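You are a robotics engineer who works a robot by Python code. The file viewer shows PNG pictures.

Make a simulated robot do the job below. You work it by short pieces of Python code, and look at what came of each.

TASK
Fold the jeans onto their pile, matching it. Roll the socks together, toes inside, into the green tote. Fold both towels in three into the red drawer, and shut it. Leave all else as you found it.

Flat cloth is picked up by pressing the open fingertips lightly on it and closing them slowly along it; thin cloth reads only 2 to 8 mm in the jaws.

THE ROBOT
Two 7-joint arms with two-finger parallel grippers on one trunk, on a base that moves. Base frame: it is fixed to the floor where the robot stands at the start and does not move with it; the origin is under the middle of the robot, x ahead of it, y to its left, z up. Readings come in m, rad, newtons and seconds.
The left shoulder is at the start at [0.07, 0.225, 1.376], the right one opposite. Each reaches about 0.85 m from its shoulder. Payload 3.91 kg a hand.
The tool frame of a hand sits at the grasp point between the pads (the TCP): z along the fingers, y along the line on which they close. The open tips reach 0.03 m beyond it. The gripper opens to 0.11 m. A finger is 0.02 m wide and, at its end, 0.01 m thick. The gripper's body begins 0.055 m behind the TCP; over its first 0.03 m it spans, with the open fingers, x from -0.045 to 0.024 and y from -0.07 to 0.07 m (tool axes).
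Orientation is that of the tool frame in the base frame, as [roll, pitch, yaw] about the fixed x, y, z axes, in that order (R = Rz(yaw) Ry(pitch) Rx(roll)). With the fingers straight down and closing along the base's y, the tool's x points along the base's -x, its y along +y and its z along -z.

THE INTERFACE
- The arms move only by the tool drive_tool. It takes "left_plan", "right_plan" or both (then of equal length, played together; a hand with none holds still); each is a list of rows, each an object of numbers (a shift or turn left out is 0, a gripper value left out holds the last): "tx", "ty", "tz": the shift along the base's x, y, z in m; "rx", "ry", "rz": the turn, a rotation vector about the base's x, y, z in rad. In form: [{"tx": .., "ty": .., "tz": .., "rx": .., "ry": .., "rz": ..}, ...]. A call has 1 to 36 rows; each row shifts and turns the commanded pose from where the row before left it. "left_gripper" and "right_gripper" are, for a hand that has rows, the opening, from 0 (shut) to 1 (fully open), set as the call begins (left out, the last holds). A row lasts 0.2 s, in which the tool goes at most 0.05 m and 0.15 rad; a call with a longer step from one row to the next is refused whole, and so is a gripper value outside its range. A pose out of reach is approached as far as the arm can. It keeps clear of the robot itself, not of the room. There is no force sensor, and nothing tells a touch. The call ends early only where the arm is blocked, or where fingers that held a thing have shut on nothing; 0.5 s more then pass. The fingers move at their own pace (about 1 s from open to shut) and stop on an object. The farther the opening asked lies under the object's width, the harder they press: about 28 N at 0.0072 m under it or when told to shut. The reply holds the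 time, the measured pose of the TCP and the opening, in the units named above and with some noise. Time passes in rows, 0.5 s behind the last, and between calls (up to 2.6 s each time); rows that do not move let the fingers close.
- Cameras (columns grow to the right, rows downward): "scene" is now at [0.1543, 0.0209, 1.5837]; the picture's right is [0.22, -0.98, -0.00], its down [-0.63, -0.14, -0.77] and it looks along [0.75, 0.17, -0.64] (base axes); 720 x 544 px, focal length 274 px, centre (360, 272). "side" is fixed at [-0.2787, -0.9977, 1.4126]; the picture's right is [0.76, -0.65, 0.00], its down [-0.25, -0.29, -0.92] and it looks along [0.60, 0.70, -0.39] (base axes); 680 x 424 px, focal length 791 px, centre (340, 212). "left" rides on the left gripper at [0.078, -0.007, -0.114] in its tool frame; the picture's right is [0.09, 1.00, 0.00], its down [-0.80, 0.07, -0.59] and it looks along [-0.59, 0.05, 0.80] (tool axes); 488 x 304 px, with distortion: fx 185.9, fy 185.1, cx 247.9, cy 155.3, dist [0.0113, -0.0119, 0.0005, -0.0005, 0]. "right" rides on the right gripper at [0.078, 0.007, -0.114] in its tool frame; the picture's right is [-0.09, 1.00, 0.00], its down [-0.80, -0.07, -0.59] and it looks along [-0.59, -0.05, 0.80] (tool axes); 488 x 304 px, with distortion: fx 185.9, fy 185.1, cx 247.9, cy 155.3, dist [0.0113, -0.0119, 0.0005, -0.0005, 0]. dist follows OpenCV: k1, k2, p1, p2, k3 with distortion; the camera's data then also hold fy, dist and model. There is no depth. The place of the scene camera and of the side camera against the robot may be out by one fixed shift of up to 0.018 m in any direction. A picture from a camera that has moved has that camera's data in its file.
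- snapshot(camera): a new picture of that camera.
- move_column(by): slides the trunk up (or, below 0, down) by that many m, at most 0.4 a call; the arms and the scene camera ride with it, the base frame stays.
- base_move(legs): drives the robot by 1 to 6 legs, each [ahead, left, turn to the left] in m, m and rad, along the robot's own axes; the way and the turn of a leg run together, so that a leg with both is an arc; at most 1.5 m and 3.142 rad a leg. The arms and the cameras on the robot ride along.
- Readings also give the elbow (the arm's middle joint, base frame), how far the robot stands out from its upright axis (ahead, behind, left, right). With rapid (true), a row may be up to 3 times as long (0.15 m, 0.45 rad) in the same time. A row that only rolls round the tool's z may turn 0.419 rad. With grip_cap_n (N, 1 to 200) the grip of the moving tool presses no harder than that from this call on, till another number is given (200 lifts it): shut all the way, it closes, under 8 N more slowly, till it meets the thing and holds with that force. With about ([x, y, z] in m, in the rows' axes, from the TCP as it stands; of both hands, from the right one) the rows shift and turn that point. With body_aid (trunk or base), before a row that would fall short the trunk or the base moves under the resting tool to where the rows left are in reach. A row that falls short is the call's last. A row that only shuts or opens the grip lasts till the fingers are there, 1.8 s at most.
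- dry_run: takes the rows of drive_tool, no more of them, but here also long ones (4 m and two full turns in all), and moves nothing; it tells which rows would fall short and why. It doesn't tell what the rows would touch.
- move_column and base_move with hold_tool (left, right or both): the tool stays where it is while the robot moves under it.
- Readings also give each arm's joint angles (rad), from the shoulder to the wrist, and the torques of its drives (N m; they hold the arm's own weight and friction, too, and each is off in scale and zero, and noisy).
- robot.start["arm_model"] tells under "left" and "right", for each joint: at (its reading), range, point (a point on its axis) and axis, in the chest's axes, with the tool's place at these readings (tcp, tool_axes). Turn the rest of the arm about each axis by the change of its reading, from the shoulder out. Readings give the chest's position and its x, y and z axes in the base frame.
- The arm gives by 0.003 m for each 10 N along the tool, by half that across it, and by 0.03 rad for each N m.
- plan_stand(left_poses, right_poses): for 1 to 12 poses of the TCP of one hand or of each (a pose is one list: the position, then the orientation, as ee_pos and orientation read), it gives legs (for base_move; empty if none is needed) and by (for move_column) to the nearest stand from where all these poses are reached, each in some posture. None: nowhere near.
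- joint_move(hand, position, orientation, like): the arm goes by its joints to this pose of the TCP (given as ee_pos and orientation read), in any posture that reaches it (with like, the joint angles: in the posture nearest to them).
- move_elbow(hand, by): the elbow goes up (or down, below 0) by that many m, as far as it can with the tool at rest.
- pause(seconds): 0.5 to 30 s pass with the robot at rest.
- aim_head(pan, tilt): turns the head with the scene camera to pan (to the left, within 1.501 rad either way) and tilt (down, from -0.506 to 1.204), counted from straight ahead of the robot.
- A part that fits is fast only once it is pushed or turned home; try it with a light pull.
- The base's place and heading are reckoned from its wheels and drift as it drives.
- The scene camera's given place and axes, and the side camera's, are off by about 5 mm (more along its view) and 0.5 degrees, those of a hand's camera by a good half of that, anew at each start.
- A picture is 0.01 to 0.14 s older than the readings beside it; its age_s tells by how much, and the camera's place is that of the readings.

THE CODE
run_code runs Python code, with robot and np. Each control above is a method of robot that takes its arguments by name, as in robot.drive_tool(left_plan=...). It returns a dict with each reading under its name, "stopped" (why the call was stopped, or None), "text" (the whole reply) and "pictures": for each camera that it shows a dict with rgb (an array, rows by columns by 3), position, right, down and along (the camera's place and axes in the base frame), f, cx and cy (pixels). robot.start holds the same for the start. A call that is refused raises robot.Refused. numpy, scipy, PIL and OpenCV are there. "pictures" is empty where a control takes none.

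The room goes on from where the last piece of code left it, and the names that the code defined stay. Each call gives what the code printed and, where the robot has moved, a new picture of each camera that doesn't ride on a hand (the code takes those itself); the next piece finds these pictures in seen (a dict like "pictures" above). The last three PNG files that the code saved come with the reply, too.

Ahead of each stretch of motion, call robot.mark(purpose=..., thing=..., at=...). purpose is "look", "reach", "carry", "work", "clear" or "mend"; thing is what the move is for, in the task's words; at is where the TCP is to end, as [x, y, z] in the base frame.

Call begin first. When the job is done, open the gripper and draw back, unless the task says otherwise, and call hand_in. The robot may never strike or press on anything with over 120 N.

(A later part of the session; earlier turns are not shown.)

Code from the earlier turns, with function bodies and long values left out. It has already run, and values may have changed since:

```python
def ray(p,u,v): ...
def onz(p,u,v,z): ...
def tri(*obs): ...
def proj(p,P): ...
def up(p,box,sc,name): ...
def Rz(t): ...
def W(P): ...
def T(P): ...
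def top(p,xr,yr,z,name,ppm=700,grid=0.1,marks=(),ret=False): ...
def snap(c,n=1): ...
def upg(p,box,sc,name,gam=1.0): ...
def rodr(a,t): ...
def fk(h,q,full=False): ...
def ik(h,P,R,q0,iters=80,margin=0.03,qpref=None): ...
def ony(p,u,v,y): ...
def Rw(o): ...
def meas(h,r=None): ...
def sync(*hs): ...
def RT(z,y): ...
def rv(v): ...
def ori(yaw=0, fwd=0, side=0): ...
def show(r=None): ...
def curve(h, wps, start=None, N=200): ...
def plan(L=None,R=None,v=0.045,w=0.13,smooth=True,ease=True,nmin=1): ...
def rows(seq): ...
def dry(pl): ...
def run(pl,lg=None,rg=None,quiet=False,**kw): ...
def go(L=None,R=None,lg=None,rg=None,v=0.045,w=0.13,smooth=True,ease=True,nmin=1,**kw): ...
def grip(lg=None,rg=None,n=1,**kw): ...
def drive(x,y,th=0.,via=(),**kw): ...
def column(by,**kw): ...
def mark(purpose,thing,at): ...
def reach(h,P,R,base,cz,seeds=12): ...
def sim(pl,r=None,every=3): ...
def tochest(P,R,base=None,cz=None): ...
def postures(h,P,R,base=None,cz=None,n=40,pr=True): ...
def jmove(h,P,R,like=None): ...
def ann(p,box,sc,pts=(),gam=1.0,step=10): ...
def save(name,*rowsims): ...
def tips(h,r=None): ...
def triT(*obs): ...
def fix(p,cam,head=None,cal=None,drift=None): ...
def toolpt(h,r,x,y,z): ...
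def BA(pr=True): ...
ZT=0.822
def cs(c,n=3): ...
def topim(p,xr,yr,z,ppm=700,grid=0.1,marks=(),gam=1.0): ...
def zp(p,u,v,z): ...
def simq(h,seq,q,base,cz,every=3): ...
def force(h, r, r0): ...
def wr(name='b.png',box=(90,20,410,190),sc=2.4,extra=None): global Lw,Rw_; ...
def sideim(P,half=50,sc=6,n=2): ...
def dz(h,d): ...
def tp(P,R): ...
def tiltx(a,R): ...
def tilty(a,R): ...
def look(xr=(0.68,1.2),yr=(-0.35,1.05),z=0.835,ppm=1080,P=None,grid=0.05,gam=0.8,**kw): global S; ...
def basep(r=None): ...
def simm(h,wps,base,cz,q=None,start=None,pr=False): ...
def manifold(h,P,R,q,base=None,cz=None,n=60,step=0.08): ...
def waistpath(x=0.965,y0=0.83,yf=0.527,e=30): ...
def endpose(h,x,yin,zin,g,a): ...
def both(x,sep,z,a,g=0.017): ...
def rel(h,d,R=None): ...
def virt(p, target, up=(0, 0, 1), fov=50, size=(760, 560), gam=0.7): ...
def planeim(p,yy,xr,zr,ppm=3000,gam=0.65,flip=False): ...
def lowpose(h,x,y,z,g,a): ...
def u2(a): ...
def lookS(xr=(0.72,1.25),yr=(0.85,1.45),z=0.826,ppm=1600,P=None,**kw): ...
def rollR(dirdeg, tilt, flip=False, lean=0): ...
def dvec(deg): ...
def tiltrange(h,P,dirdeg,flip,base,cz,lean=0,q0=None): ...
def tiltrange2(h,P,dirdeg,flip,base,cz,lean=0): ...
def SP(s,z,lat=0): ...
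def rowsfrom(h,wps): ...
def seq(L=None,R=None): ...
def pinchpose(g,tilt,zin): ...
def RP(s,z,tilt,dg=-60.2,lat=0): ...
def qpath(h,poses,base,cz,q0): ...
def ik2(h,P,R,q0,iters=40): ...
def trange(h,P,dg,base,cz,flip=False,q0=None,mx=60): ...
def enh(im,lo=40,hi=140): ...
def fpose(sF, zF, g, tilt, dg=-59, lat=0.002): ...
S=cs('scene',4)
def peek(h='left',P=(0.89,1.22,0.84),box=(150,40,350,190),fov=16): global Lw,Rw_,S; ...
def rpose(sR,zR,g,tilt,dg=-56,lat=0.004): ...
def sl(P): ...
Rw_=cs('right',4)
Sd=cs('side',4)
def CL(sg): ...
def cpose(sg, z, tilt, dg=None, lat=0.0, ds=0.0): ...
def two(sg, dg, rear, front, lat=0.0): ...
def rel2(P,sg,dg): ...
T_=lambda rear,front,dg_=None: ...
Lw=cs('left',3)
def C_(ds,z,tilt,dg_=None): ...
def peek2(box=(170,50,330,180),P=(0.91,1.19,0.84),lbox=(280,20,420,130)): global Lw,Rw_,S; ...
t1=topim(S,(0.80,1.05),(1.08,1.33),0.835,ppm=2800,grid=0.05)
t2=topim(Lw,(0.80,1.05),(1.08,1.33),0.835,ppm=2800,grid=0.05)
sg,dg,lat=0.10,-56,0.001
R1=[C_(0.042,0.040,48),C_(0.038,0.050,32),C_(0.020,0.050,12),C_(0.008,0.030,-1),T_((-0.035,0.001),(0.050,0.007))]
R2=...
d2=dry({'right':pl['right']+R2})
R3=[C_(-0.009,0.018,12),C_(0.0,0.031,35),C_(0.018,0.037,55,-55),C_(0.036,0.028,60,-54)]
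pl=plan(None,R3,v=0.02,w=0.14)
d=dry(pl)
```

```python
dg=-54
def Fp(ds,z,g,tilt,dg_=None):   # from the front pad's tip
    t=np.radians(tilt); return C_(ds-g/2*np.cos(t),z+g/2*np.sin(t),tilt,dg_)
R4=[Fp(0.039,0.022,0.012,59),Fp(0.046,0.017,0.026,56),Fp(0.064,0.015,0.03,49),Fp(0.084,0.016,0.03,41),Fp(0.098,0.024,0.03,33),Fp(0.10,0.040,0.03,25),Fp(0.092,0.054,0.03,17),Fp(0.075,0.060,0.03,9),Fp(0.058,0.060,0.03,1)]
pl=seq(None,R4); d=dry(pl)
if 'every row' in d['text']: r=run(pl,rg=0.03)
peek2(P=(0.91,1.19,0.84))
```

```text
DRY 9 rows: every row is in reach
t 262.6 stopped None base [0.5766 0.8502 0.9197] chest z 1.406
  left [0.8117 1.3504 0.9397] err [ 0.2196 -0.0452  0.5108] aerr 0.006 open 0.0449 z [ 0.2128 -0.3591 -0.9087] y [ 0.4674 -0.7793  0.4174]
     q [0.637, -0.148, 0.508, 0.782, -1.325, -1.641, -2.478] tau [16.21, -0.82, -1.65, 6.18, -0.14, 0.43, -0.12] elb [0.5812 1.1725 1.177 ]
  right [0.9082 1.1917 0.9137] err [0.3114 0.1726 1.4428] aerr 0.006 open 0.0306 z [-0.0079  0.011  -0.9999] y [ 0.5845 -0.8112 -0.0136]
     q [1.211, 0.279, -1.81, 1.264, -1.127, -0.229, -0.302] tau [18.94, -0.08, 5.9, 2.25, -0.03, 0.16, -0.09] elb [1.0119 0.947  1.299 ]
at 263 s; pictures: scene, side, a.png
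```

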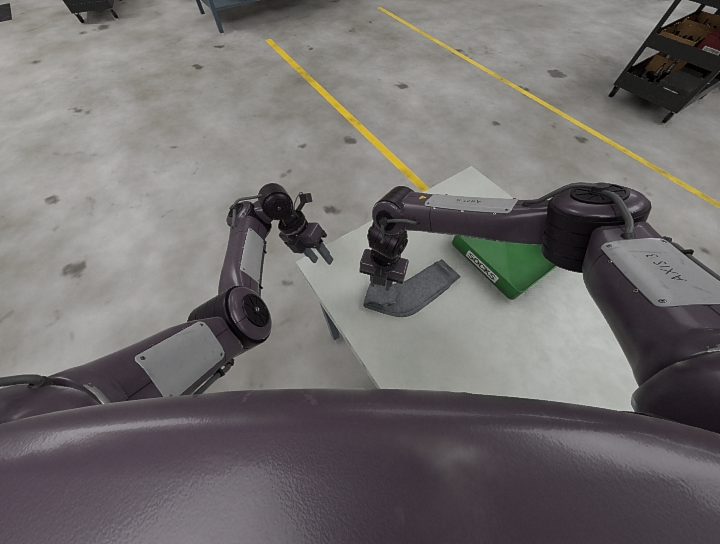

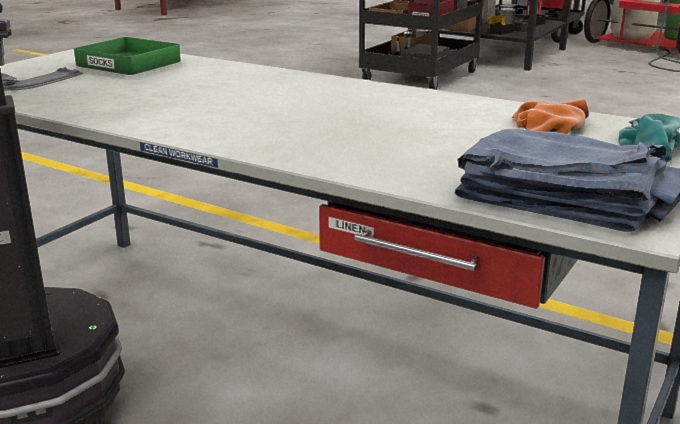

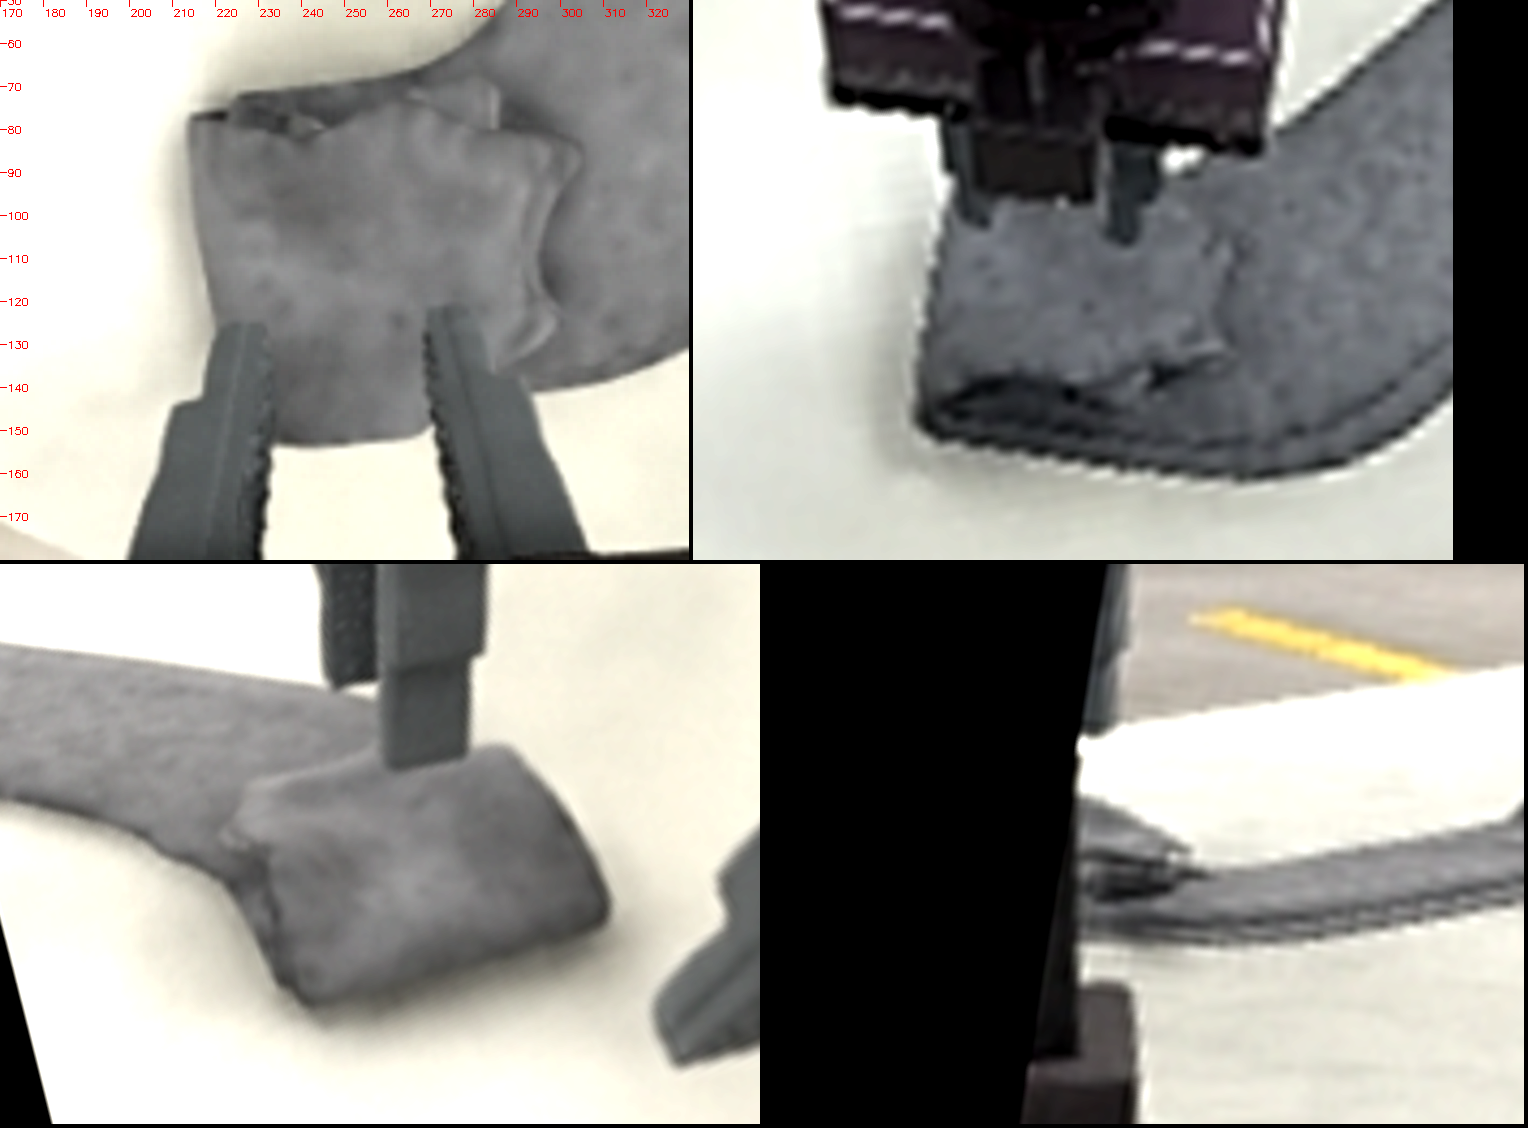

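```python
sg,dg=0.14,-55
for u,v in [(214,78),(217,110),(230,152),(294,105),(304,85),(299,124),(250,70),(250,153)]:
    print((u,v),[rel2(zp(Rw_,u,v,z),sg,dg) for z in (0.825,0.835,0.845)])
def H(ds,z,tilt,lat_,dg_=None): return cpose(sg,z,tilt,dg if dg_ is None else dg_,lat_,ds)
for zh,dsh,tr,tl in [(0.10,0.02,90,-70),(0.10,0.02,85,-62),(0.085,0.0,80,-55),(0.13,0.04,100,-70)]:
    Rp=[H(-0.03,0.03,0,-0.013),H(-0.02,0.06,45,-0.013),H(dsh,zh,tr,-0.013),H(dsh,zh,tr,-0.013)]
    Lp=[H(-0.14,0.10,-35,0.013),H(-0.1,zh+0.02,tl+10,0.013),H(dsh-0.03,zh+0.015,tl,0.013),H(dsh+0.028,zh-0.008,tl,0.013)]
    print(zh,dsh,tr,tl); d=dry(plan(Lp,Rp))
```

```text
(214, 78) [array([-0.033,  0.039,  0.003]), array([-0.031,  0.041,  0.013]), array([-0.029,  0.043,  0.023])]
(217, 110) [array([-0.036,  0.004,  0.003]), array([-0.034,  0.008,  0.013]), array([-0.032,  0.012,  0.023])]
(230, 152) [array([-0.029, -0.056,  0.003]), array([-0.027, -0.049,  0.013]), array([-0.025, -0.042,  0.023])]
(294, 105) [array([0.051, 0.004, 0.003]), array([0.049, 0.008, 0.013]), array([0.047, 0.012, 0.023])]
(304, 85) [array([0.06 , 0.025, 0.003]), array([0.057, 0.028, 0.013]), array([0.055, 0.031, 0.023])]
(299, 124) [array([ 0.059, -0.02 ,  0.003]), array([ 0.056, -0.015,  0.013]), array([ 0.054, -0.01 ,  0.023])]
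(250, 70) [array([0.004, 0.044, 0.003]), array([0.005, 0.046, 0.013]), array([0.005, 0.048, 0.023])]
(250, 153) [array([-0.003, -0.06 ,  0.003]), array([-0.002, -0.052,  0.013]), array([-0.002, -0.045,  0.023])]
0.1 0.02 90 -70
DRY 17 rows: every row is in reach
0.1 0.02 85 -62
DRY 17 rows: left hand would fall short: row 16 (row 16: the arm would meet the robot's body; short by 0.03 m and 0.0 rad; another posture of the arm reaches the last pose; with body_aid the robot looks for a place from which the rows are in reach)
0.085 0.0 80 -55
DRY 16 rows: every row is in reach
0.13 0.04 100 -70
DRY 19 rows: left hand would fall short: row 17 (row 17: the arm would meet the robot's body; short by 0.009 m and 0.0 rad; another posture of the arm reaches the last pose; with body_aid the robot looks for a place from which the rows are in reach)
at 263 s; pictures: scene, side
```

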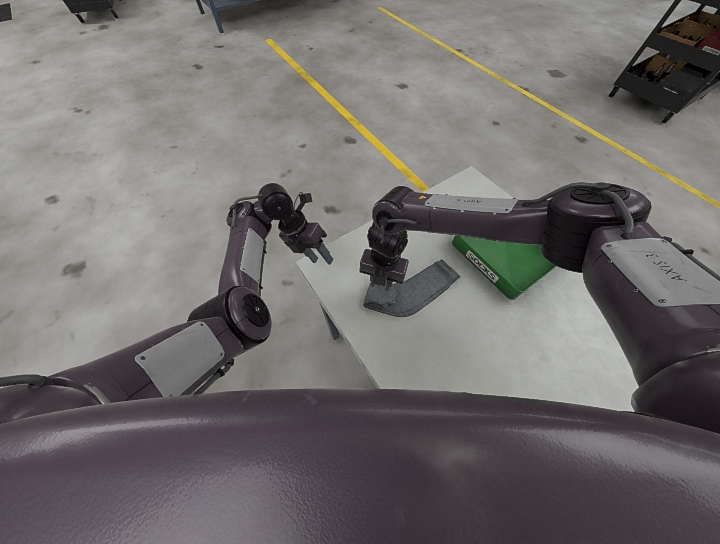

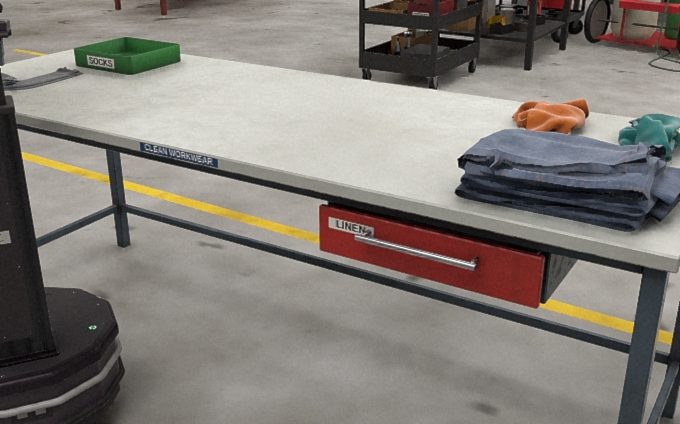

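```python
lat=0.009
mark('mend','socks (curl the toes in)',H(0.0,0.09,85,lat)[0])
R1=[C_(0.007,0.035,-1),T_((-0.044,0.001),(0.061,0.0055))]
pl=plan(None,R1,v=0.014,w=0.14,nmin=5)
R2=[T_((-0.043,0.001),(0.058,0.0055)),T_((-0.042,0.001),(0.040,0.0055)),T_((-0.041,0.001),(0.019,0.0055)),T_((-0.040,0.001),(-0.002,0.0055)),T_((-0.039,0.002),(-0.015,0.0055))]
d2=dry({'right':pl['right']+R2})
if 'every row' in d2['text']:
    r=run(pl,rg=0.105,quiet=True,grip_cap_n=200)
    a0=enh(ann(cs('right',2),(170,50,330,180),4),25,160)
    r=run(seq(None,R2),rg=0.024,quiet=True)
    r=run(seq(None,[C_(-0.029,0.0045,-7),C_(-0.030,0.0055,-5),C_(-0.030,0.006,-3)]),rg=0.0,grip_cap_n=9)
    peek2(P=(0.895,1.21,0.84)); save('b.png',[a0])
```

```text
DRY 11 rows: every row is in reach
t 268.2 stopped None base [0.5757 0.8513 0.92  ] chest z 1.406
  left [0.8108 1.3516 0.9396] err [-0.6785  1.0833  0.4108] aerr 0.004 open 0.0449 z [ 0.2145 -0.3602 -0.9079] y [ 0.4686 -0.7776  0.4192]
     q [0.637, -0.147, 0.508, 0.78, -1.325, -1.642, -2.478] tau [15.31, -1.74, -1.77, 6.39, -0.23, 0.37, -0.04] elb [0.5812 1.1725 1.177 ]
  right [0.8933 1.2238 0.8591] err [0.7495 0.1625 1.1411] aerr 0.003 open 0.0103 z [ 0.0296 -0.0459 -0.9985] y [ 0.5716 -0.8187  0.0546]
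     q [1.114, 0.003, -1.864, 0.819, -1.098, -0.168, -0.407] tau [18.78, -1.65, 3.87, 1.7, -0.35, 0.11, -0.13] elb [0.9431 0.9912 1.269 ]
at 268 s; pictures: scene, side, a.png, b.png
```

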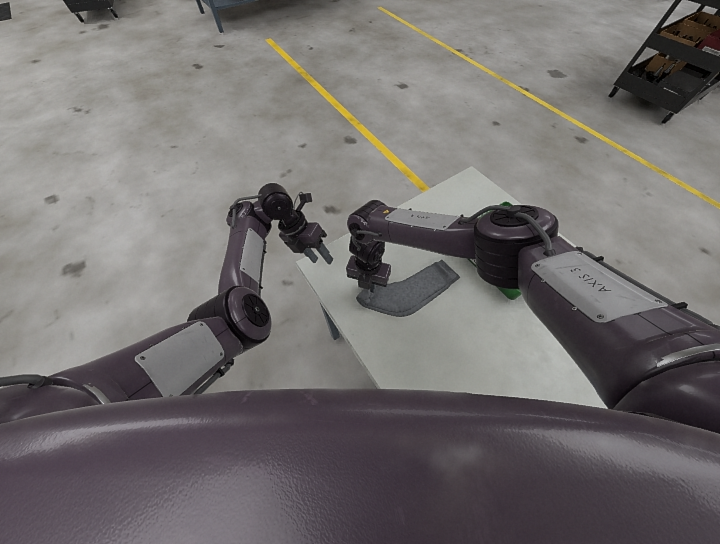

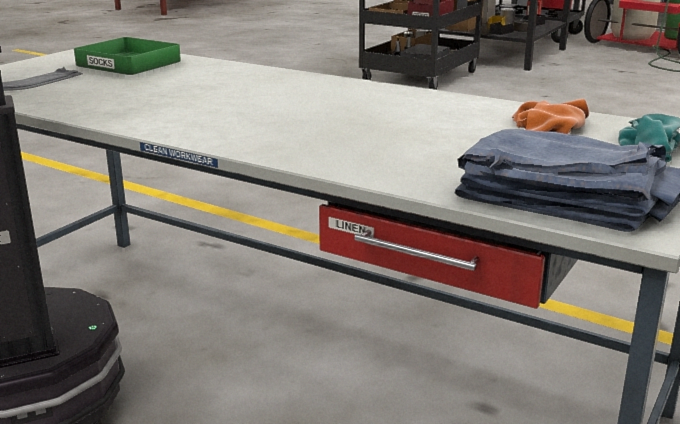

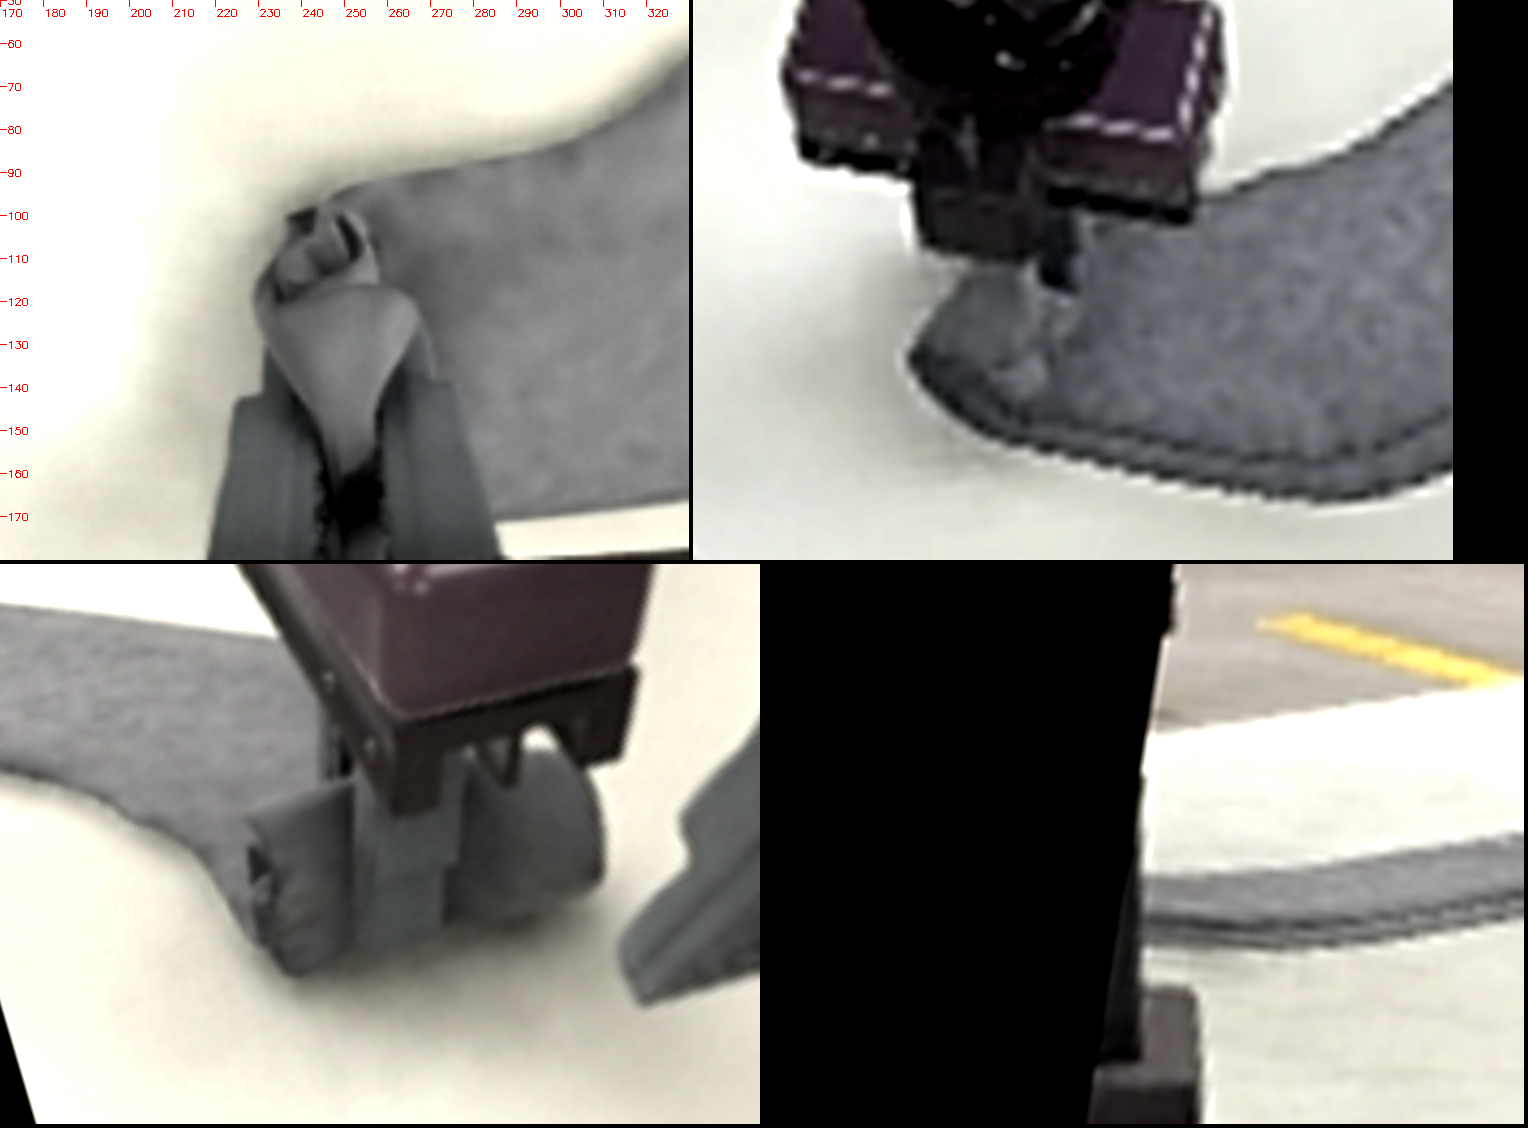

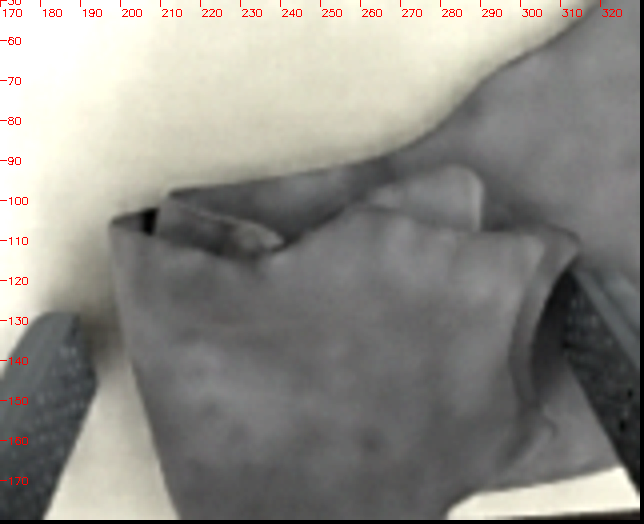

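```python
latL=-0.017
mark('work','socks (roll)',H(0.015,0.095,88,lat)[0])
Rp=[H(-0.026,0.028,18,lat),H(-0.012,0.062,52,lat),H(0.008,0.088,80,lat),H(0.015,0.095,88,lat)]
Lp=[H(-0.15,0.098,-36,0.0),H(-0.11,0.11,-52,-0.01),H(-0.06,0.112,-65,latL),H(-0.025,0.104,-70,latL)]
pl=plan(Lp,Rp,v=0.03,w=0.14); d=dry(pl)
if 'every row' in d['text']: r=run(pl,lg=0.06)
def peek3(P,fov=16):
    global Lw,Rw_,S
    Rw_=cs('right',4); Lw=cs('left',4); S=cs('scene',5); Sd=cs('side',4)
    save('a.png',[enh(ann(Rw_,(170,50,340,180),4.3),15,170),enh(ann(Lw,(170,50,340,180),4.3),15,170)],[enh(virt(S,np.array(P),fov=fov,gam=1.0),20,170),enh(virt(Sd,np.array(P),fov=6,gam=1.0),20,190)])
peek3((0.92,1.18,0.90),20)
```

```text
DRY 14 rows: every row is in reach
t 272.5 stopped None base [0.5763 0.8496 0.92  ] chest z 1.4059
  left [0.8583 1.2278 0.9372] err [-0.6046  1.3704  0.9394] aerr 0.011 open 0.0598 z [ 0.5375 -0.767  -0.3506] y [ 0.1968 -0.2902  0.9365]
     q [0.686, -0.183, 1.232, 0.291, -1.326, -1.705, -2.697] tau [13.87, -2.29, -0.83, 0.37, -0.72, 0.41, -0.04] elb [0.5837 1.1738 1.179 ]
  right [0.9359 1.1616 0.919 ] err [-0.5318  0.6644  0.953 ] aerr 0.004 open 0.0084 z [-0.5703  0.8206 -0.0362] y [ 0.0207 -0.0297 -0.9993]
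     q [0.524, 0.67, -1.478, 1.07, 0.293, 0.949, -0.738] tau [12.94, 5.44, 4.35, 4.39, 1.15, 0.79, -0.09] elb [1.0079 0.7645 1.193 ]
at 273 s; pictures: scene, side, a.png
```

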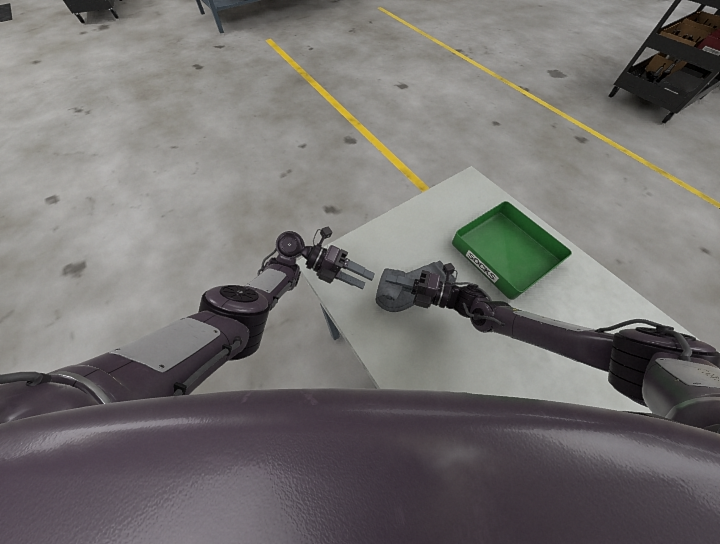

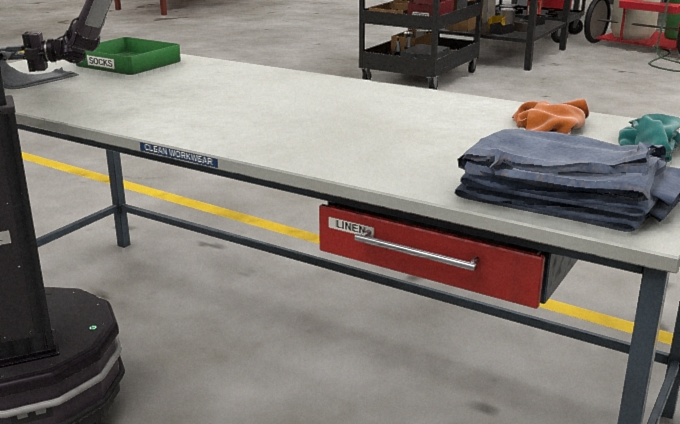

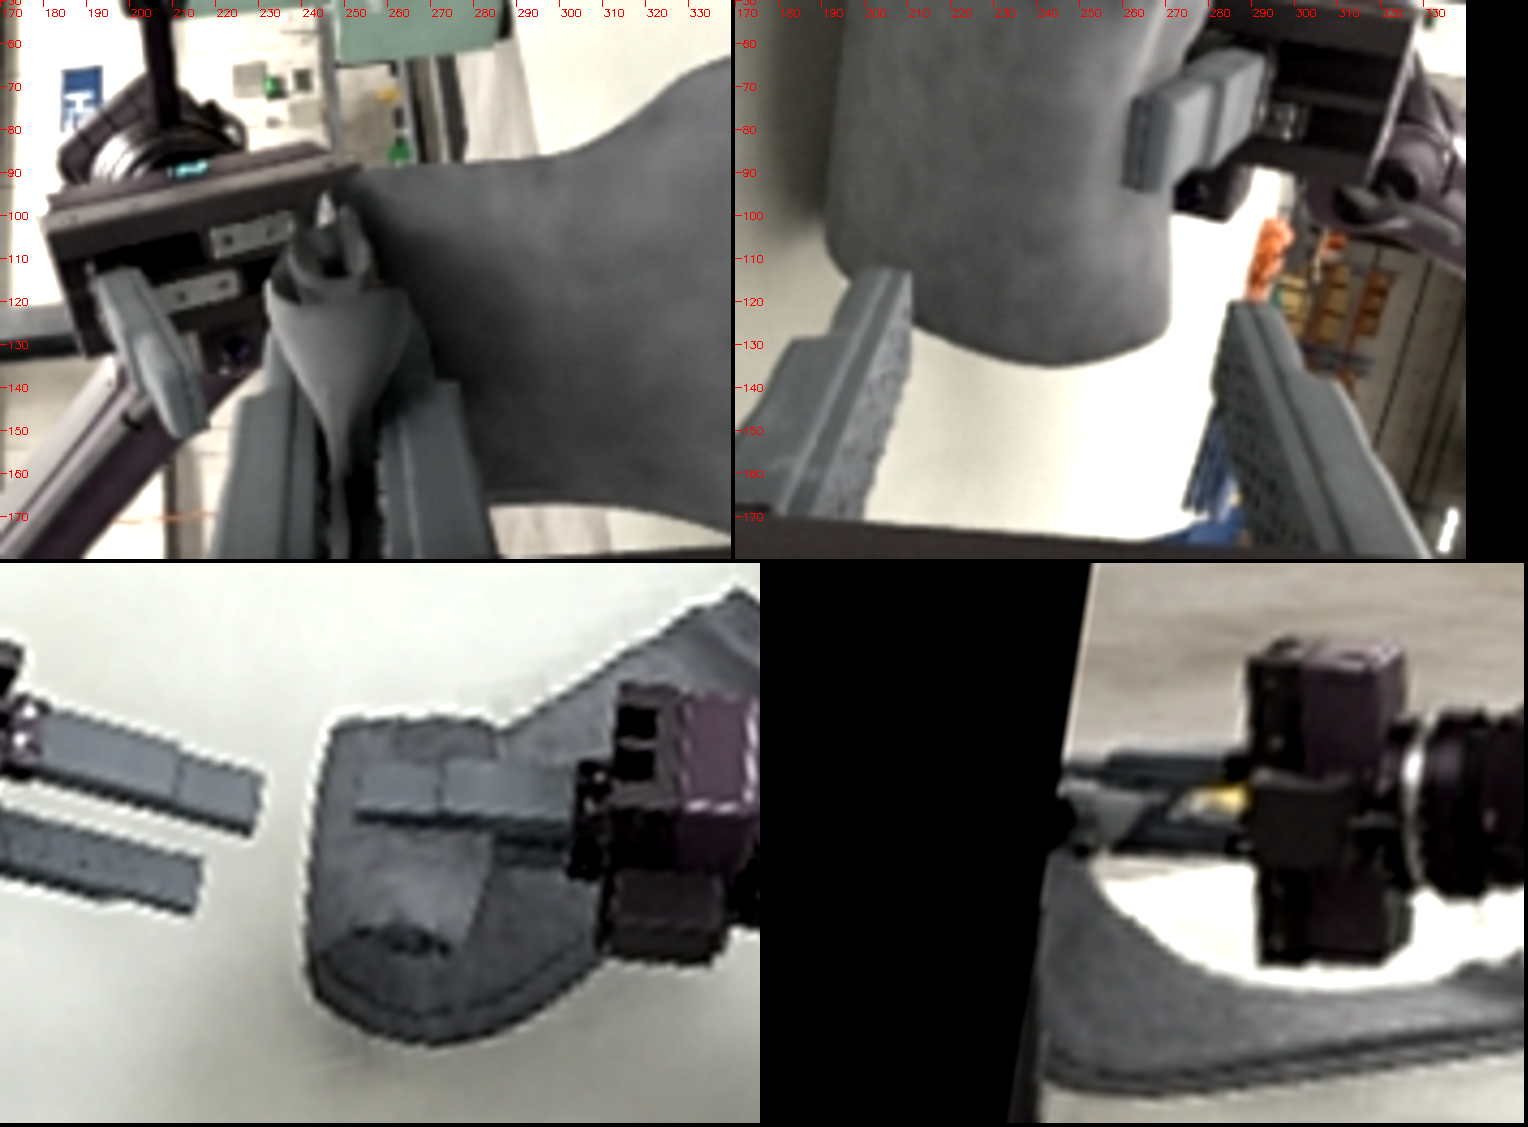

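```python
Lp=[H(0.015,0.094,-70,latL),H(0.055,0.086,-71,latL)]
pl=plan(Lp,None,v=0.022,w=0.14,nmin=4); d=dry(pl)
if 'every row' in d['text']:
    r=run(pl,quiet=True)
    r=grip(lg=0.0,grip_cap_n=9)
peek3((0.93,1.17,0.90),20)
```

```text
DRY 5 rows: every row is in reach
t 278.1 stopped None base [0.5766 0.8491 0.92  ] chest z 1.4068
  left [0.9033 1.1621 0.9179] err [-1.3209  1.039   0.133 ] aerr 0.009 open 0.0238 z [ 0.5429 -0.7707 -0.3337] y [ 0.1939 -0.2716  0.9427]
     q [0.611, -0.253, 0.925, 0.281, -1.206, -1.389, -2.758] tau [15.04, -7.87, -0.93, 1.27, -1.57, 1.11, -0.2] elb [0.5938 1.1464 1.173 ]
  right [0.9373 1.162  0.921 ] err [0.8553 1.0593 2.953 ] aerr 0.008 open 0.0084 z [-0.5688  0.822  -0.0292] y [ 0.0183 -0.0229 -0.9996]
     q [0.522, 0.667, -1.471, 1.065, 0.297, 0.956, -0.737] tau [9.79, 4.89, 2.0, 3.57, 0.2, 0.36, -0.09] elb [1.007  0.7648 1.193 ]
at 278 s; pictures: scene, side, a.png
```

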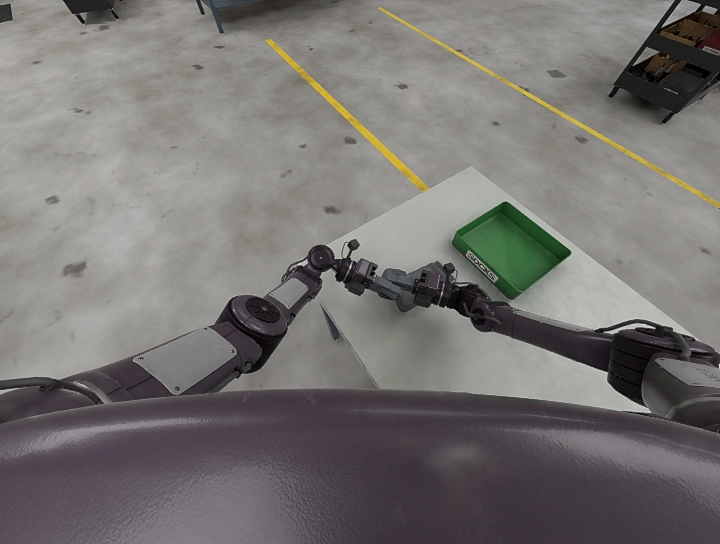

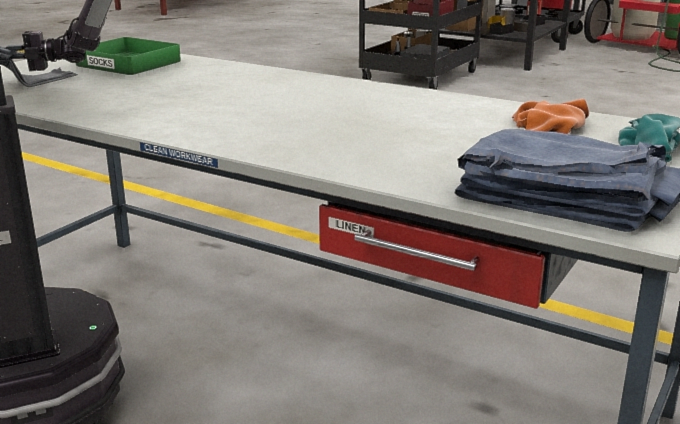

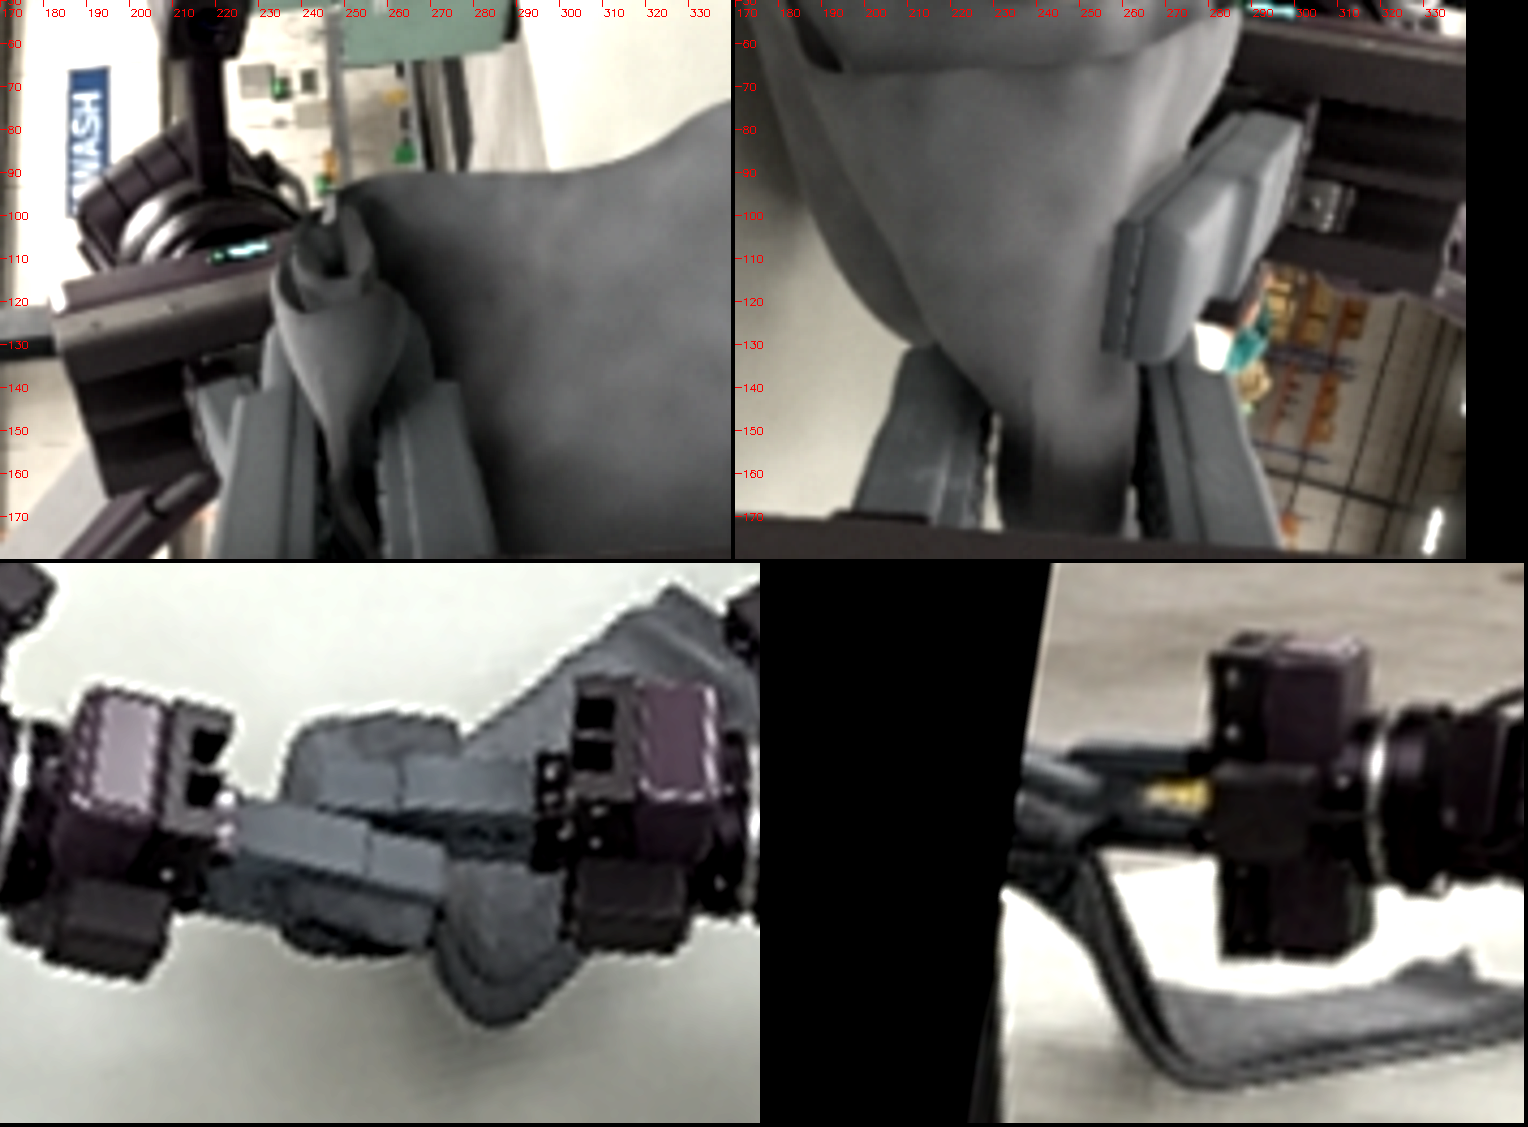

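```python
Rp=[H(0.015,0.099,88,lat+0.001),H(0.015,0.101,88,lat+0.008),H(0.016,0.101,88,lat+0.020),H(0.020,0.100,88,lat+0.034),H(0.034,0.100,87,lat+0.046),H(0.060,0.102,84,lat+0.048),H(0.085,0.108,80,lat+0.04)]
pl=seq(None,Rp); d=dry(pl)
if 'every row' in d['text']:
    r=run(pl,rg=0.022)
peek3((0.93,1.17,0.90),20)
```

```text
DRY 7 rows: every row is in reach
t 280.4 stopped None base [0.577  0.8495 0.9201] chest z 1.4068
  left [0.9037 1.1634 0.9184] err [-0.9235  2.2768  0.633 ] aerr 0.007 open 0.0125 z [ 0.5445 -0.7707 -0.3308] y [ 0.1892 -0.2714  0.9437]
     q [0.614, -0.248, 0.929, 0.269, -1.203, -1.388, -2.765] tau [12.73, -5.4, -1.07, 1.28, -1.07, 0.5, -0.09] elb [0.5925 1.1489 1.173 ]
  right [1.009  1.1281 0.9359] err [-0.1504  1.1724  0.6906] aerr 0.005 open 0.0222 z [-0.5652  0.8072 -0.1704] y [ 0.0952 -0.1413 -0.9854]
     q [0.637, 0.852, -1.541, 1.143, 0.197, 0.944, -0.709] tau [12.58, 7.83, 5.09, 3.06, 1.19, 0.87, -0.11] elb [1.0423 0.7409 1.236 ]
at 281 s; pictures: scene, side, a.png
```

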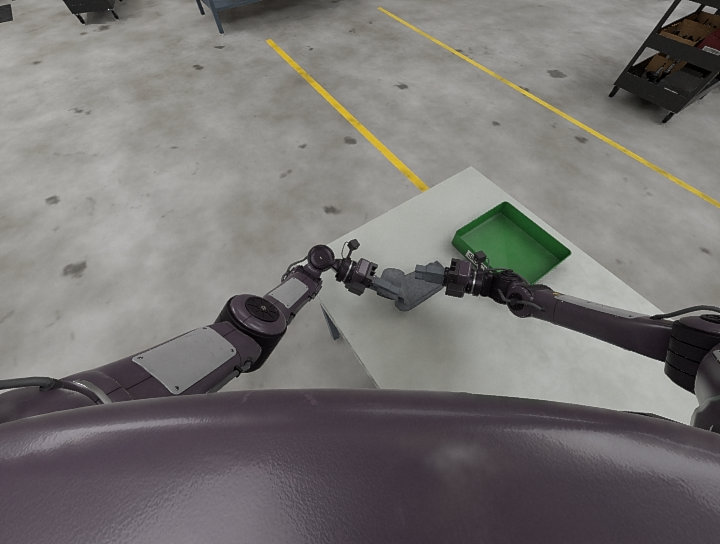

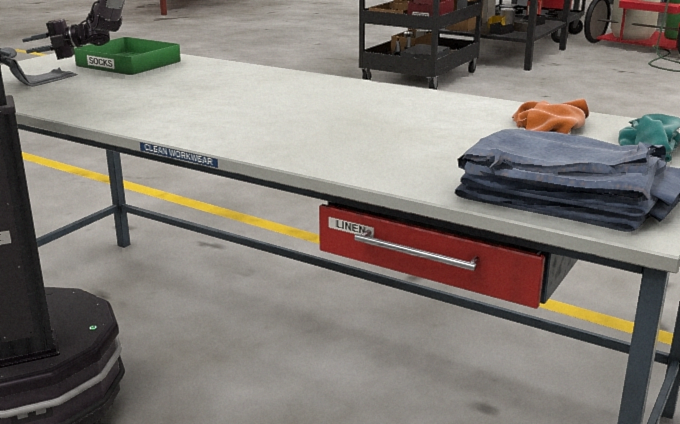

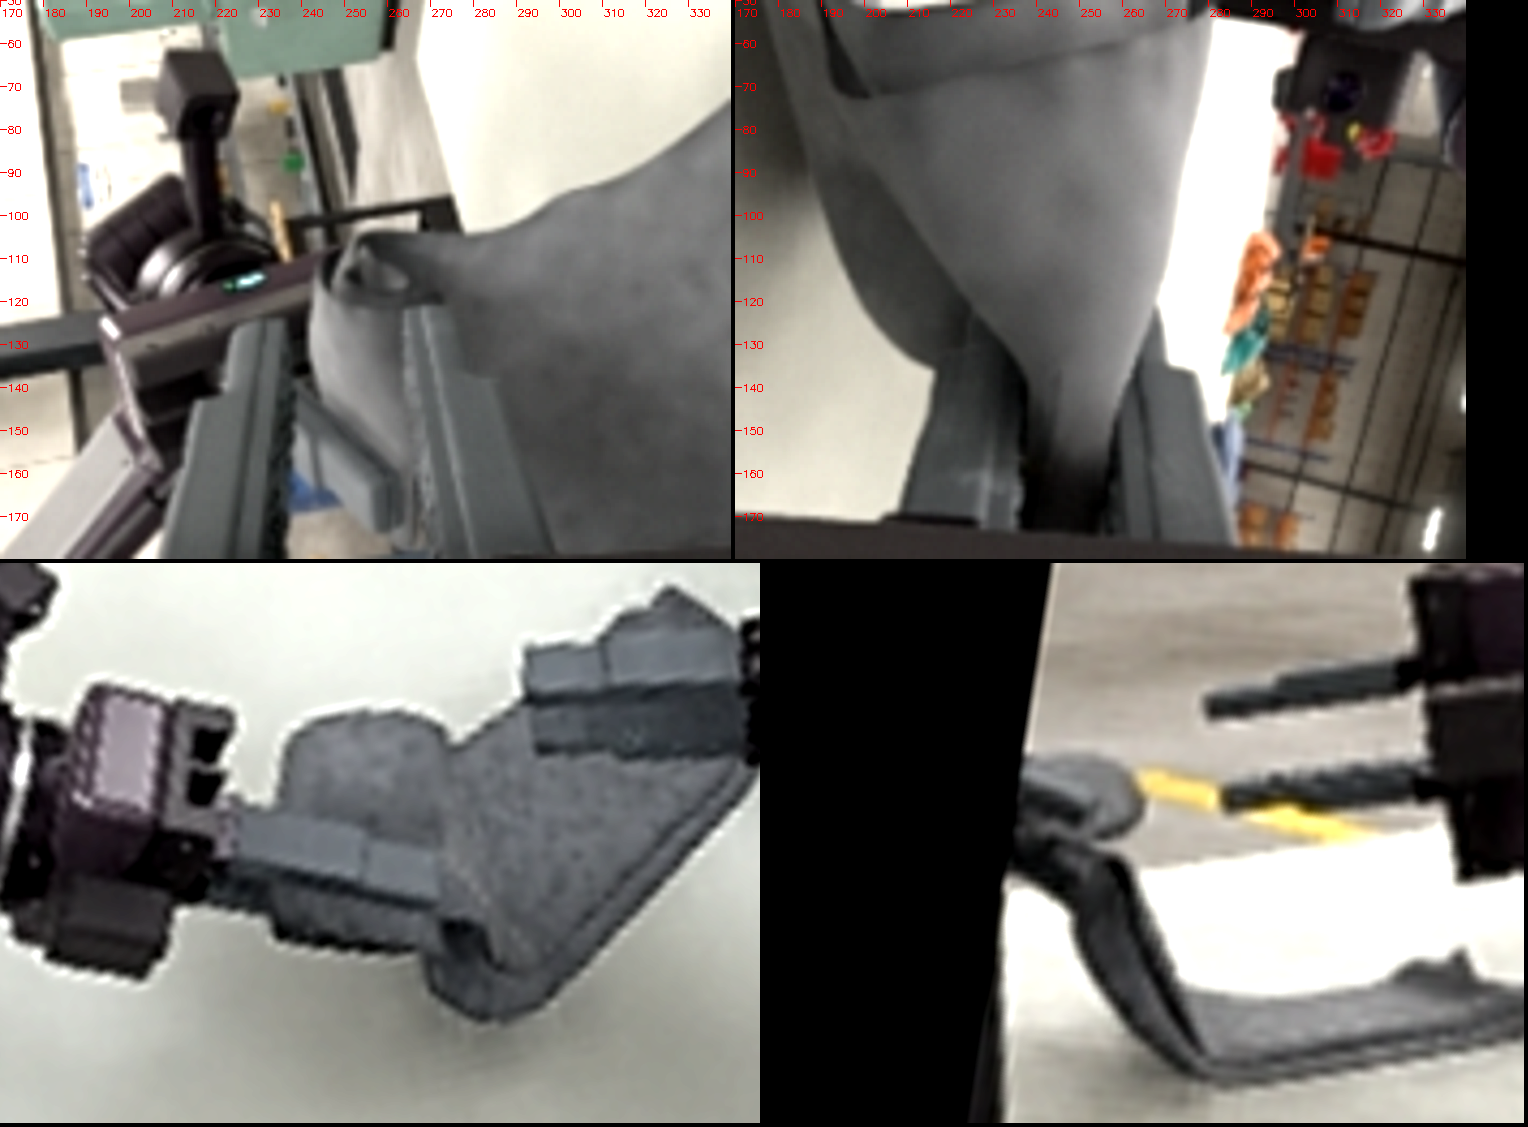

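```python
t1=topim(S,(0.80,1.20),(1.03,1.30),0.824,ppm=2400,grid=0.05)
t2=topim(Rw_,(0.80,1.20),(1.03,1.30),0.824,ppm=2400,grid=0.05)
save('a.png',[enh(t1,20,190),enh(t2,20,190)])
t3=topim(Sd if 'Sd' in dir() else S,(0.80,1.20),(1.03,1.30),0.824,ppm=1500,grid=0.05)
save('b.png',[enh(ann(Rw_,(200,0,488,260),3),15,170)])
```

```text
at 281 s; pictures: a.png, b.png
```

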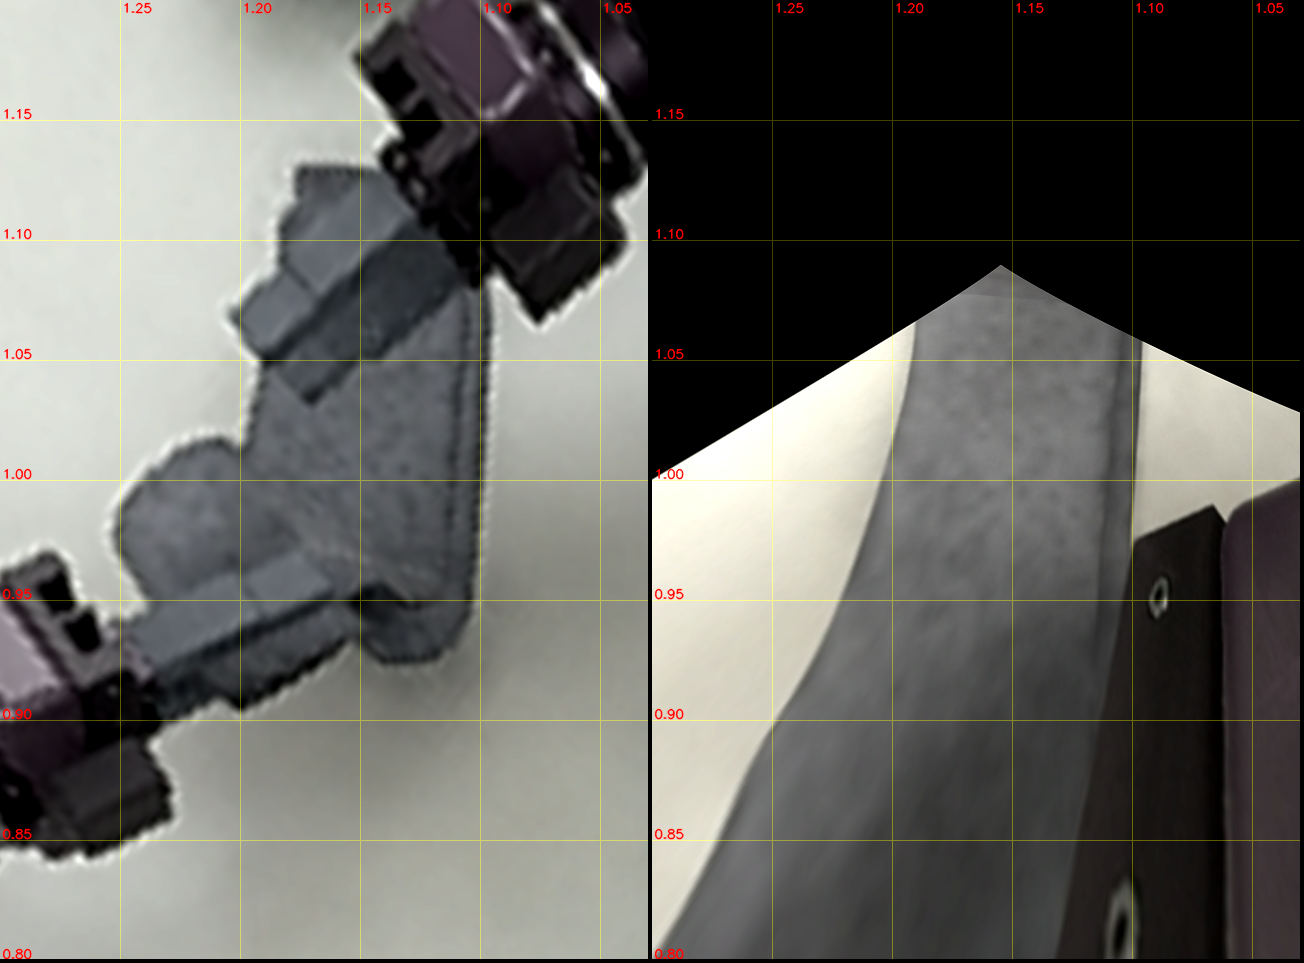

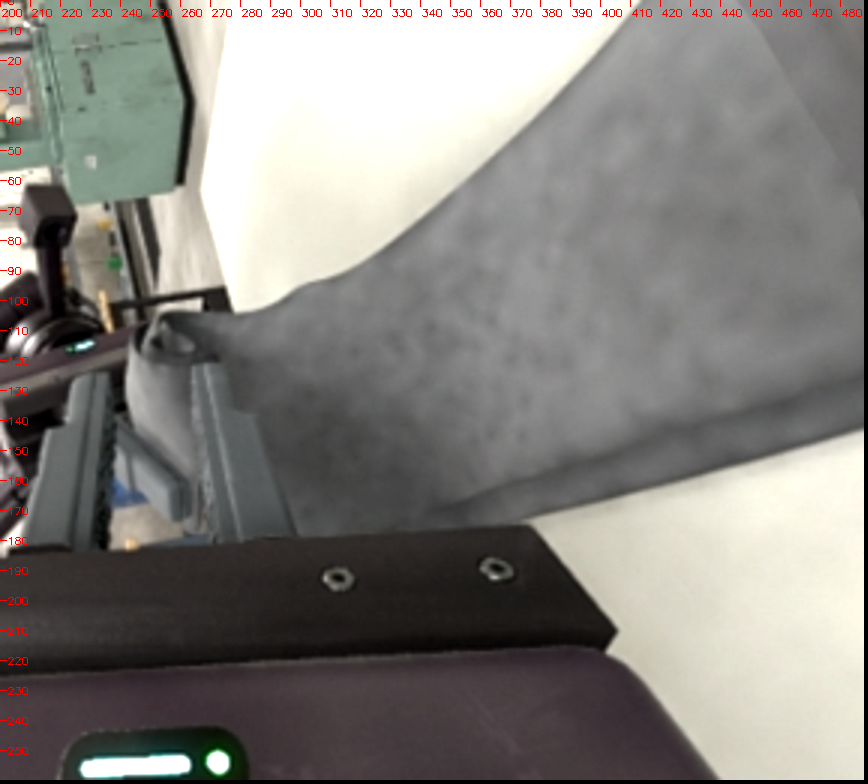

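```python
def XP(x,y,z,tilt,dg_): return tp(np.array([x,y,ZT+z]),rollR(dg_,tilt))
mark('work','socks (roll)',(0.903,1.162,0.865))
for tl in (10,7,4,0):
    Lp=[XP(0.917,1.148,0.078,-52,-51),XP(0.908,1.158,0.055,-25,-43),XP(0.900,1.165,0.030,-3,-36),XP(0.903,1.163,0.011,tl,-32)]
    Rp=[XP(1.03,1.115,0.11,66,-46),XP(1.08,1.10,0.11,46,-34),XP(1.12,1.09,0.105,26,-22),XP(1.13,1.09,0.10,12,-15)]
    pl=plan(Lp,Rp,v=0.03,w=0.14); d=dry(pl)
    if 'every row' in d['text']: r=run(pl); break
print(tl)
peek3((0.93,1.17,0.85),20)
```

```text
DRY 13 rows: left hand would fall short: row 3 (row 3: the arm would meet the robot's body; short by 0.002 m and 0.14 rad; the last pose is in reach with the trunk moved by -0.1 m; with body_aid the robot looks for a place from which the rows are in reach)
DRY 13 rows: left hand would fall short: row 3 (row 3: the arm would meet the robot's body; short by 0.002 m and 0.14 rad; the last pose is in reach with the trunk moved by -0.05 m; with body_aid the robot looks for a place from which the rows are in reach)
DRY 13 rows: left hand would fall short: row 3 (row 3: the arm would meet the robot's body; short by 0.002 m and 0.14 rad; another posture of the arm reaches the last pose; with body_aid the robot looks for a place from which the rows are in reach)
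DRY 13 rows: left hand would fall short: row 3 (row 3: the arm would meet the robot's body; short by 0.002 m and 0.14 rad; another posture of the arm reaches the last pose; with body_aid the robot looks for a place from which the rows are in reach)
0
at 281 s; pictures: scene, side, a.png
```

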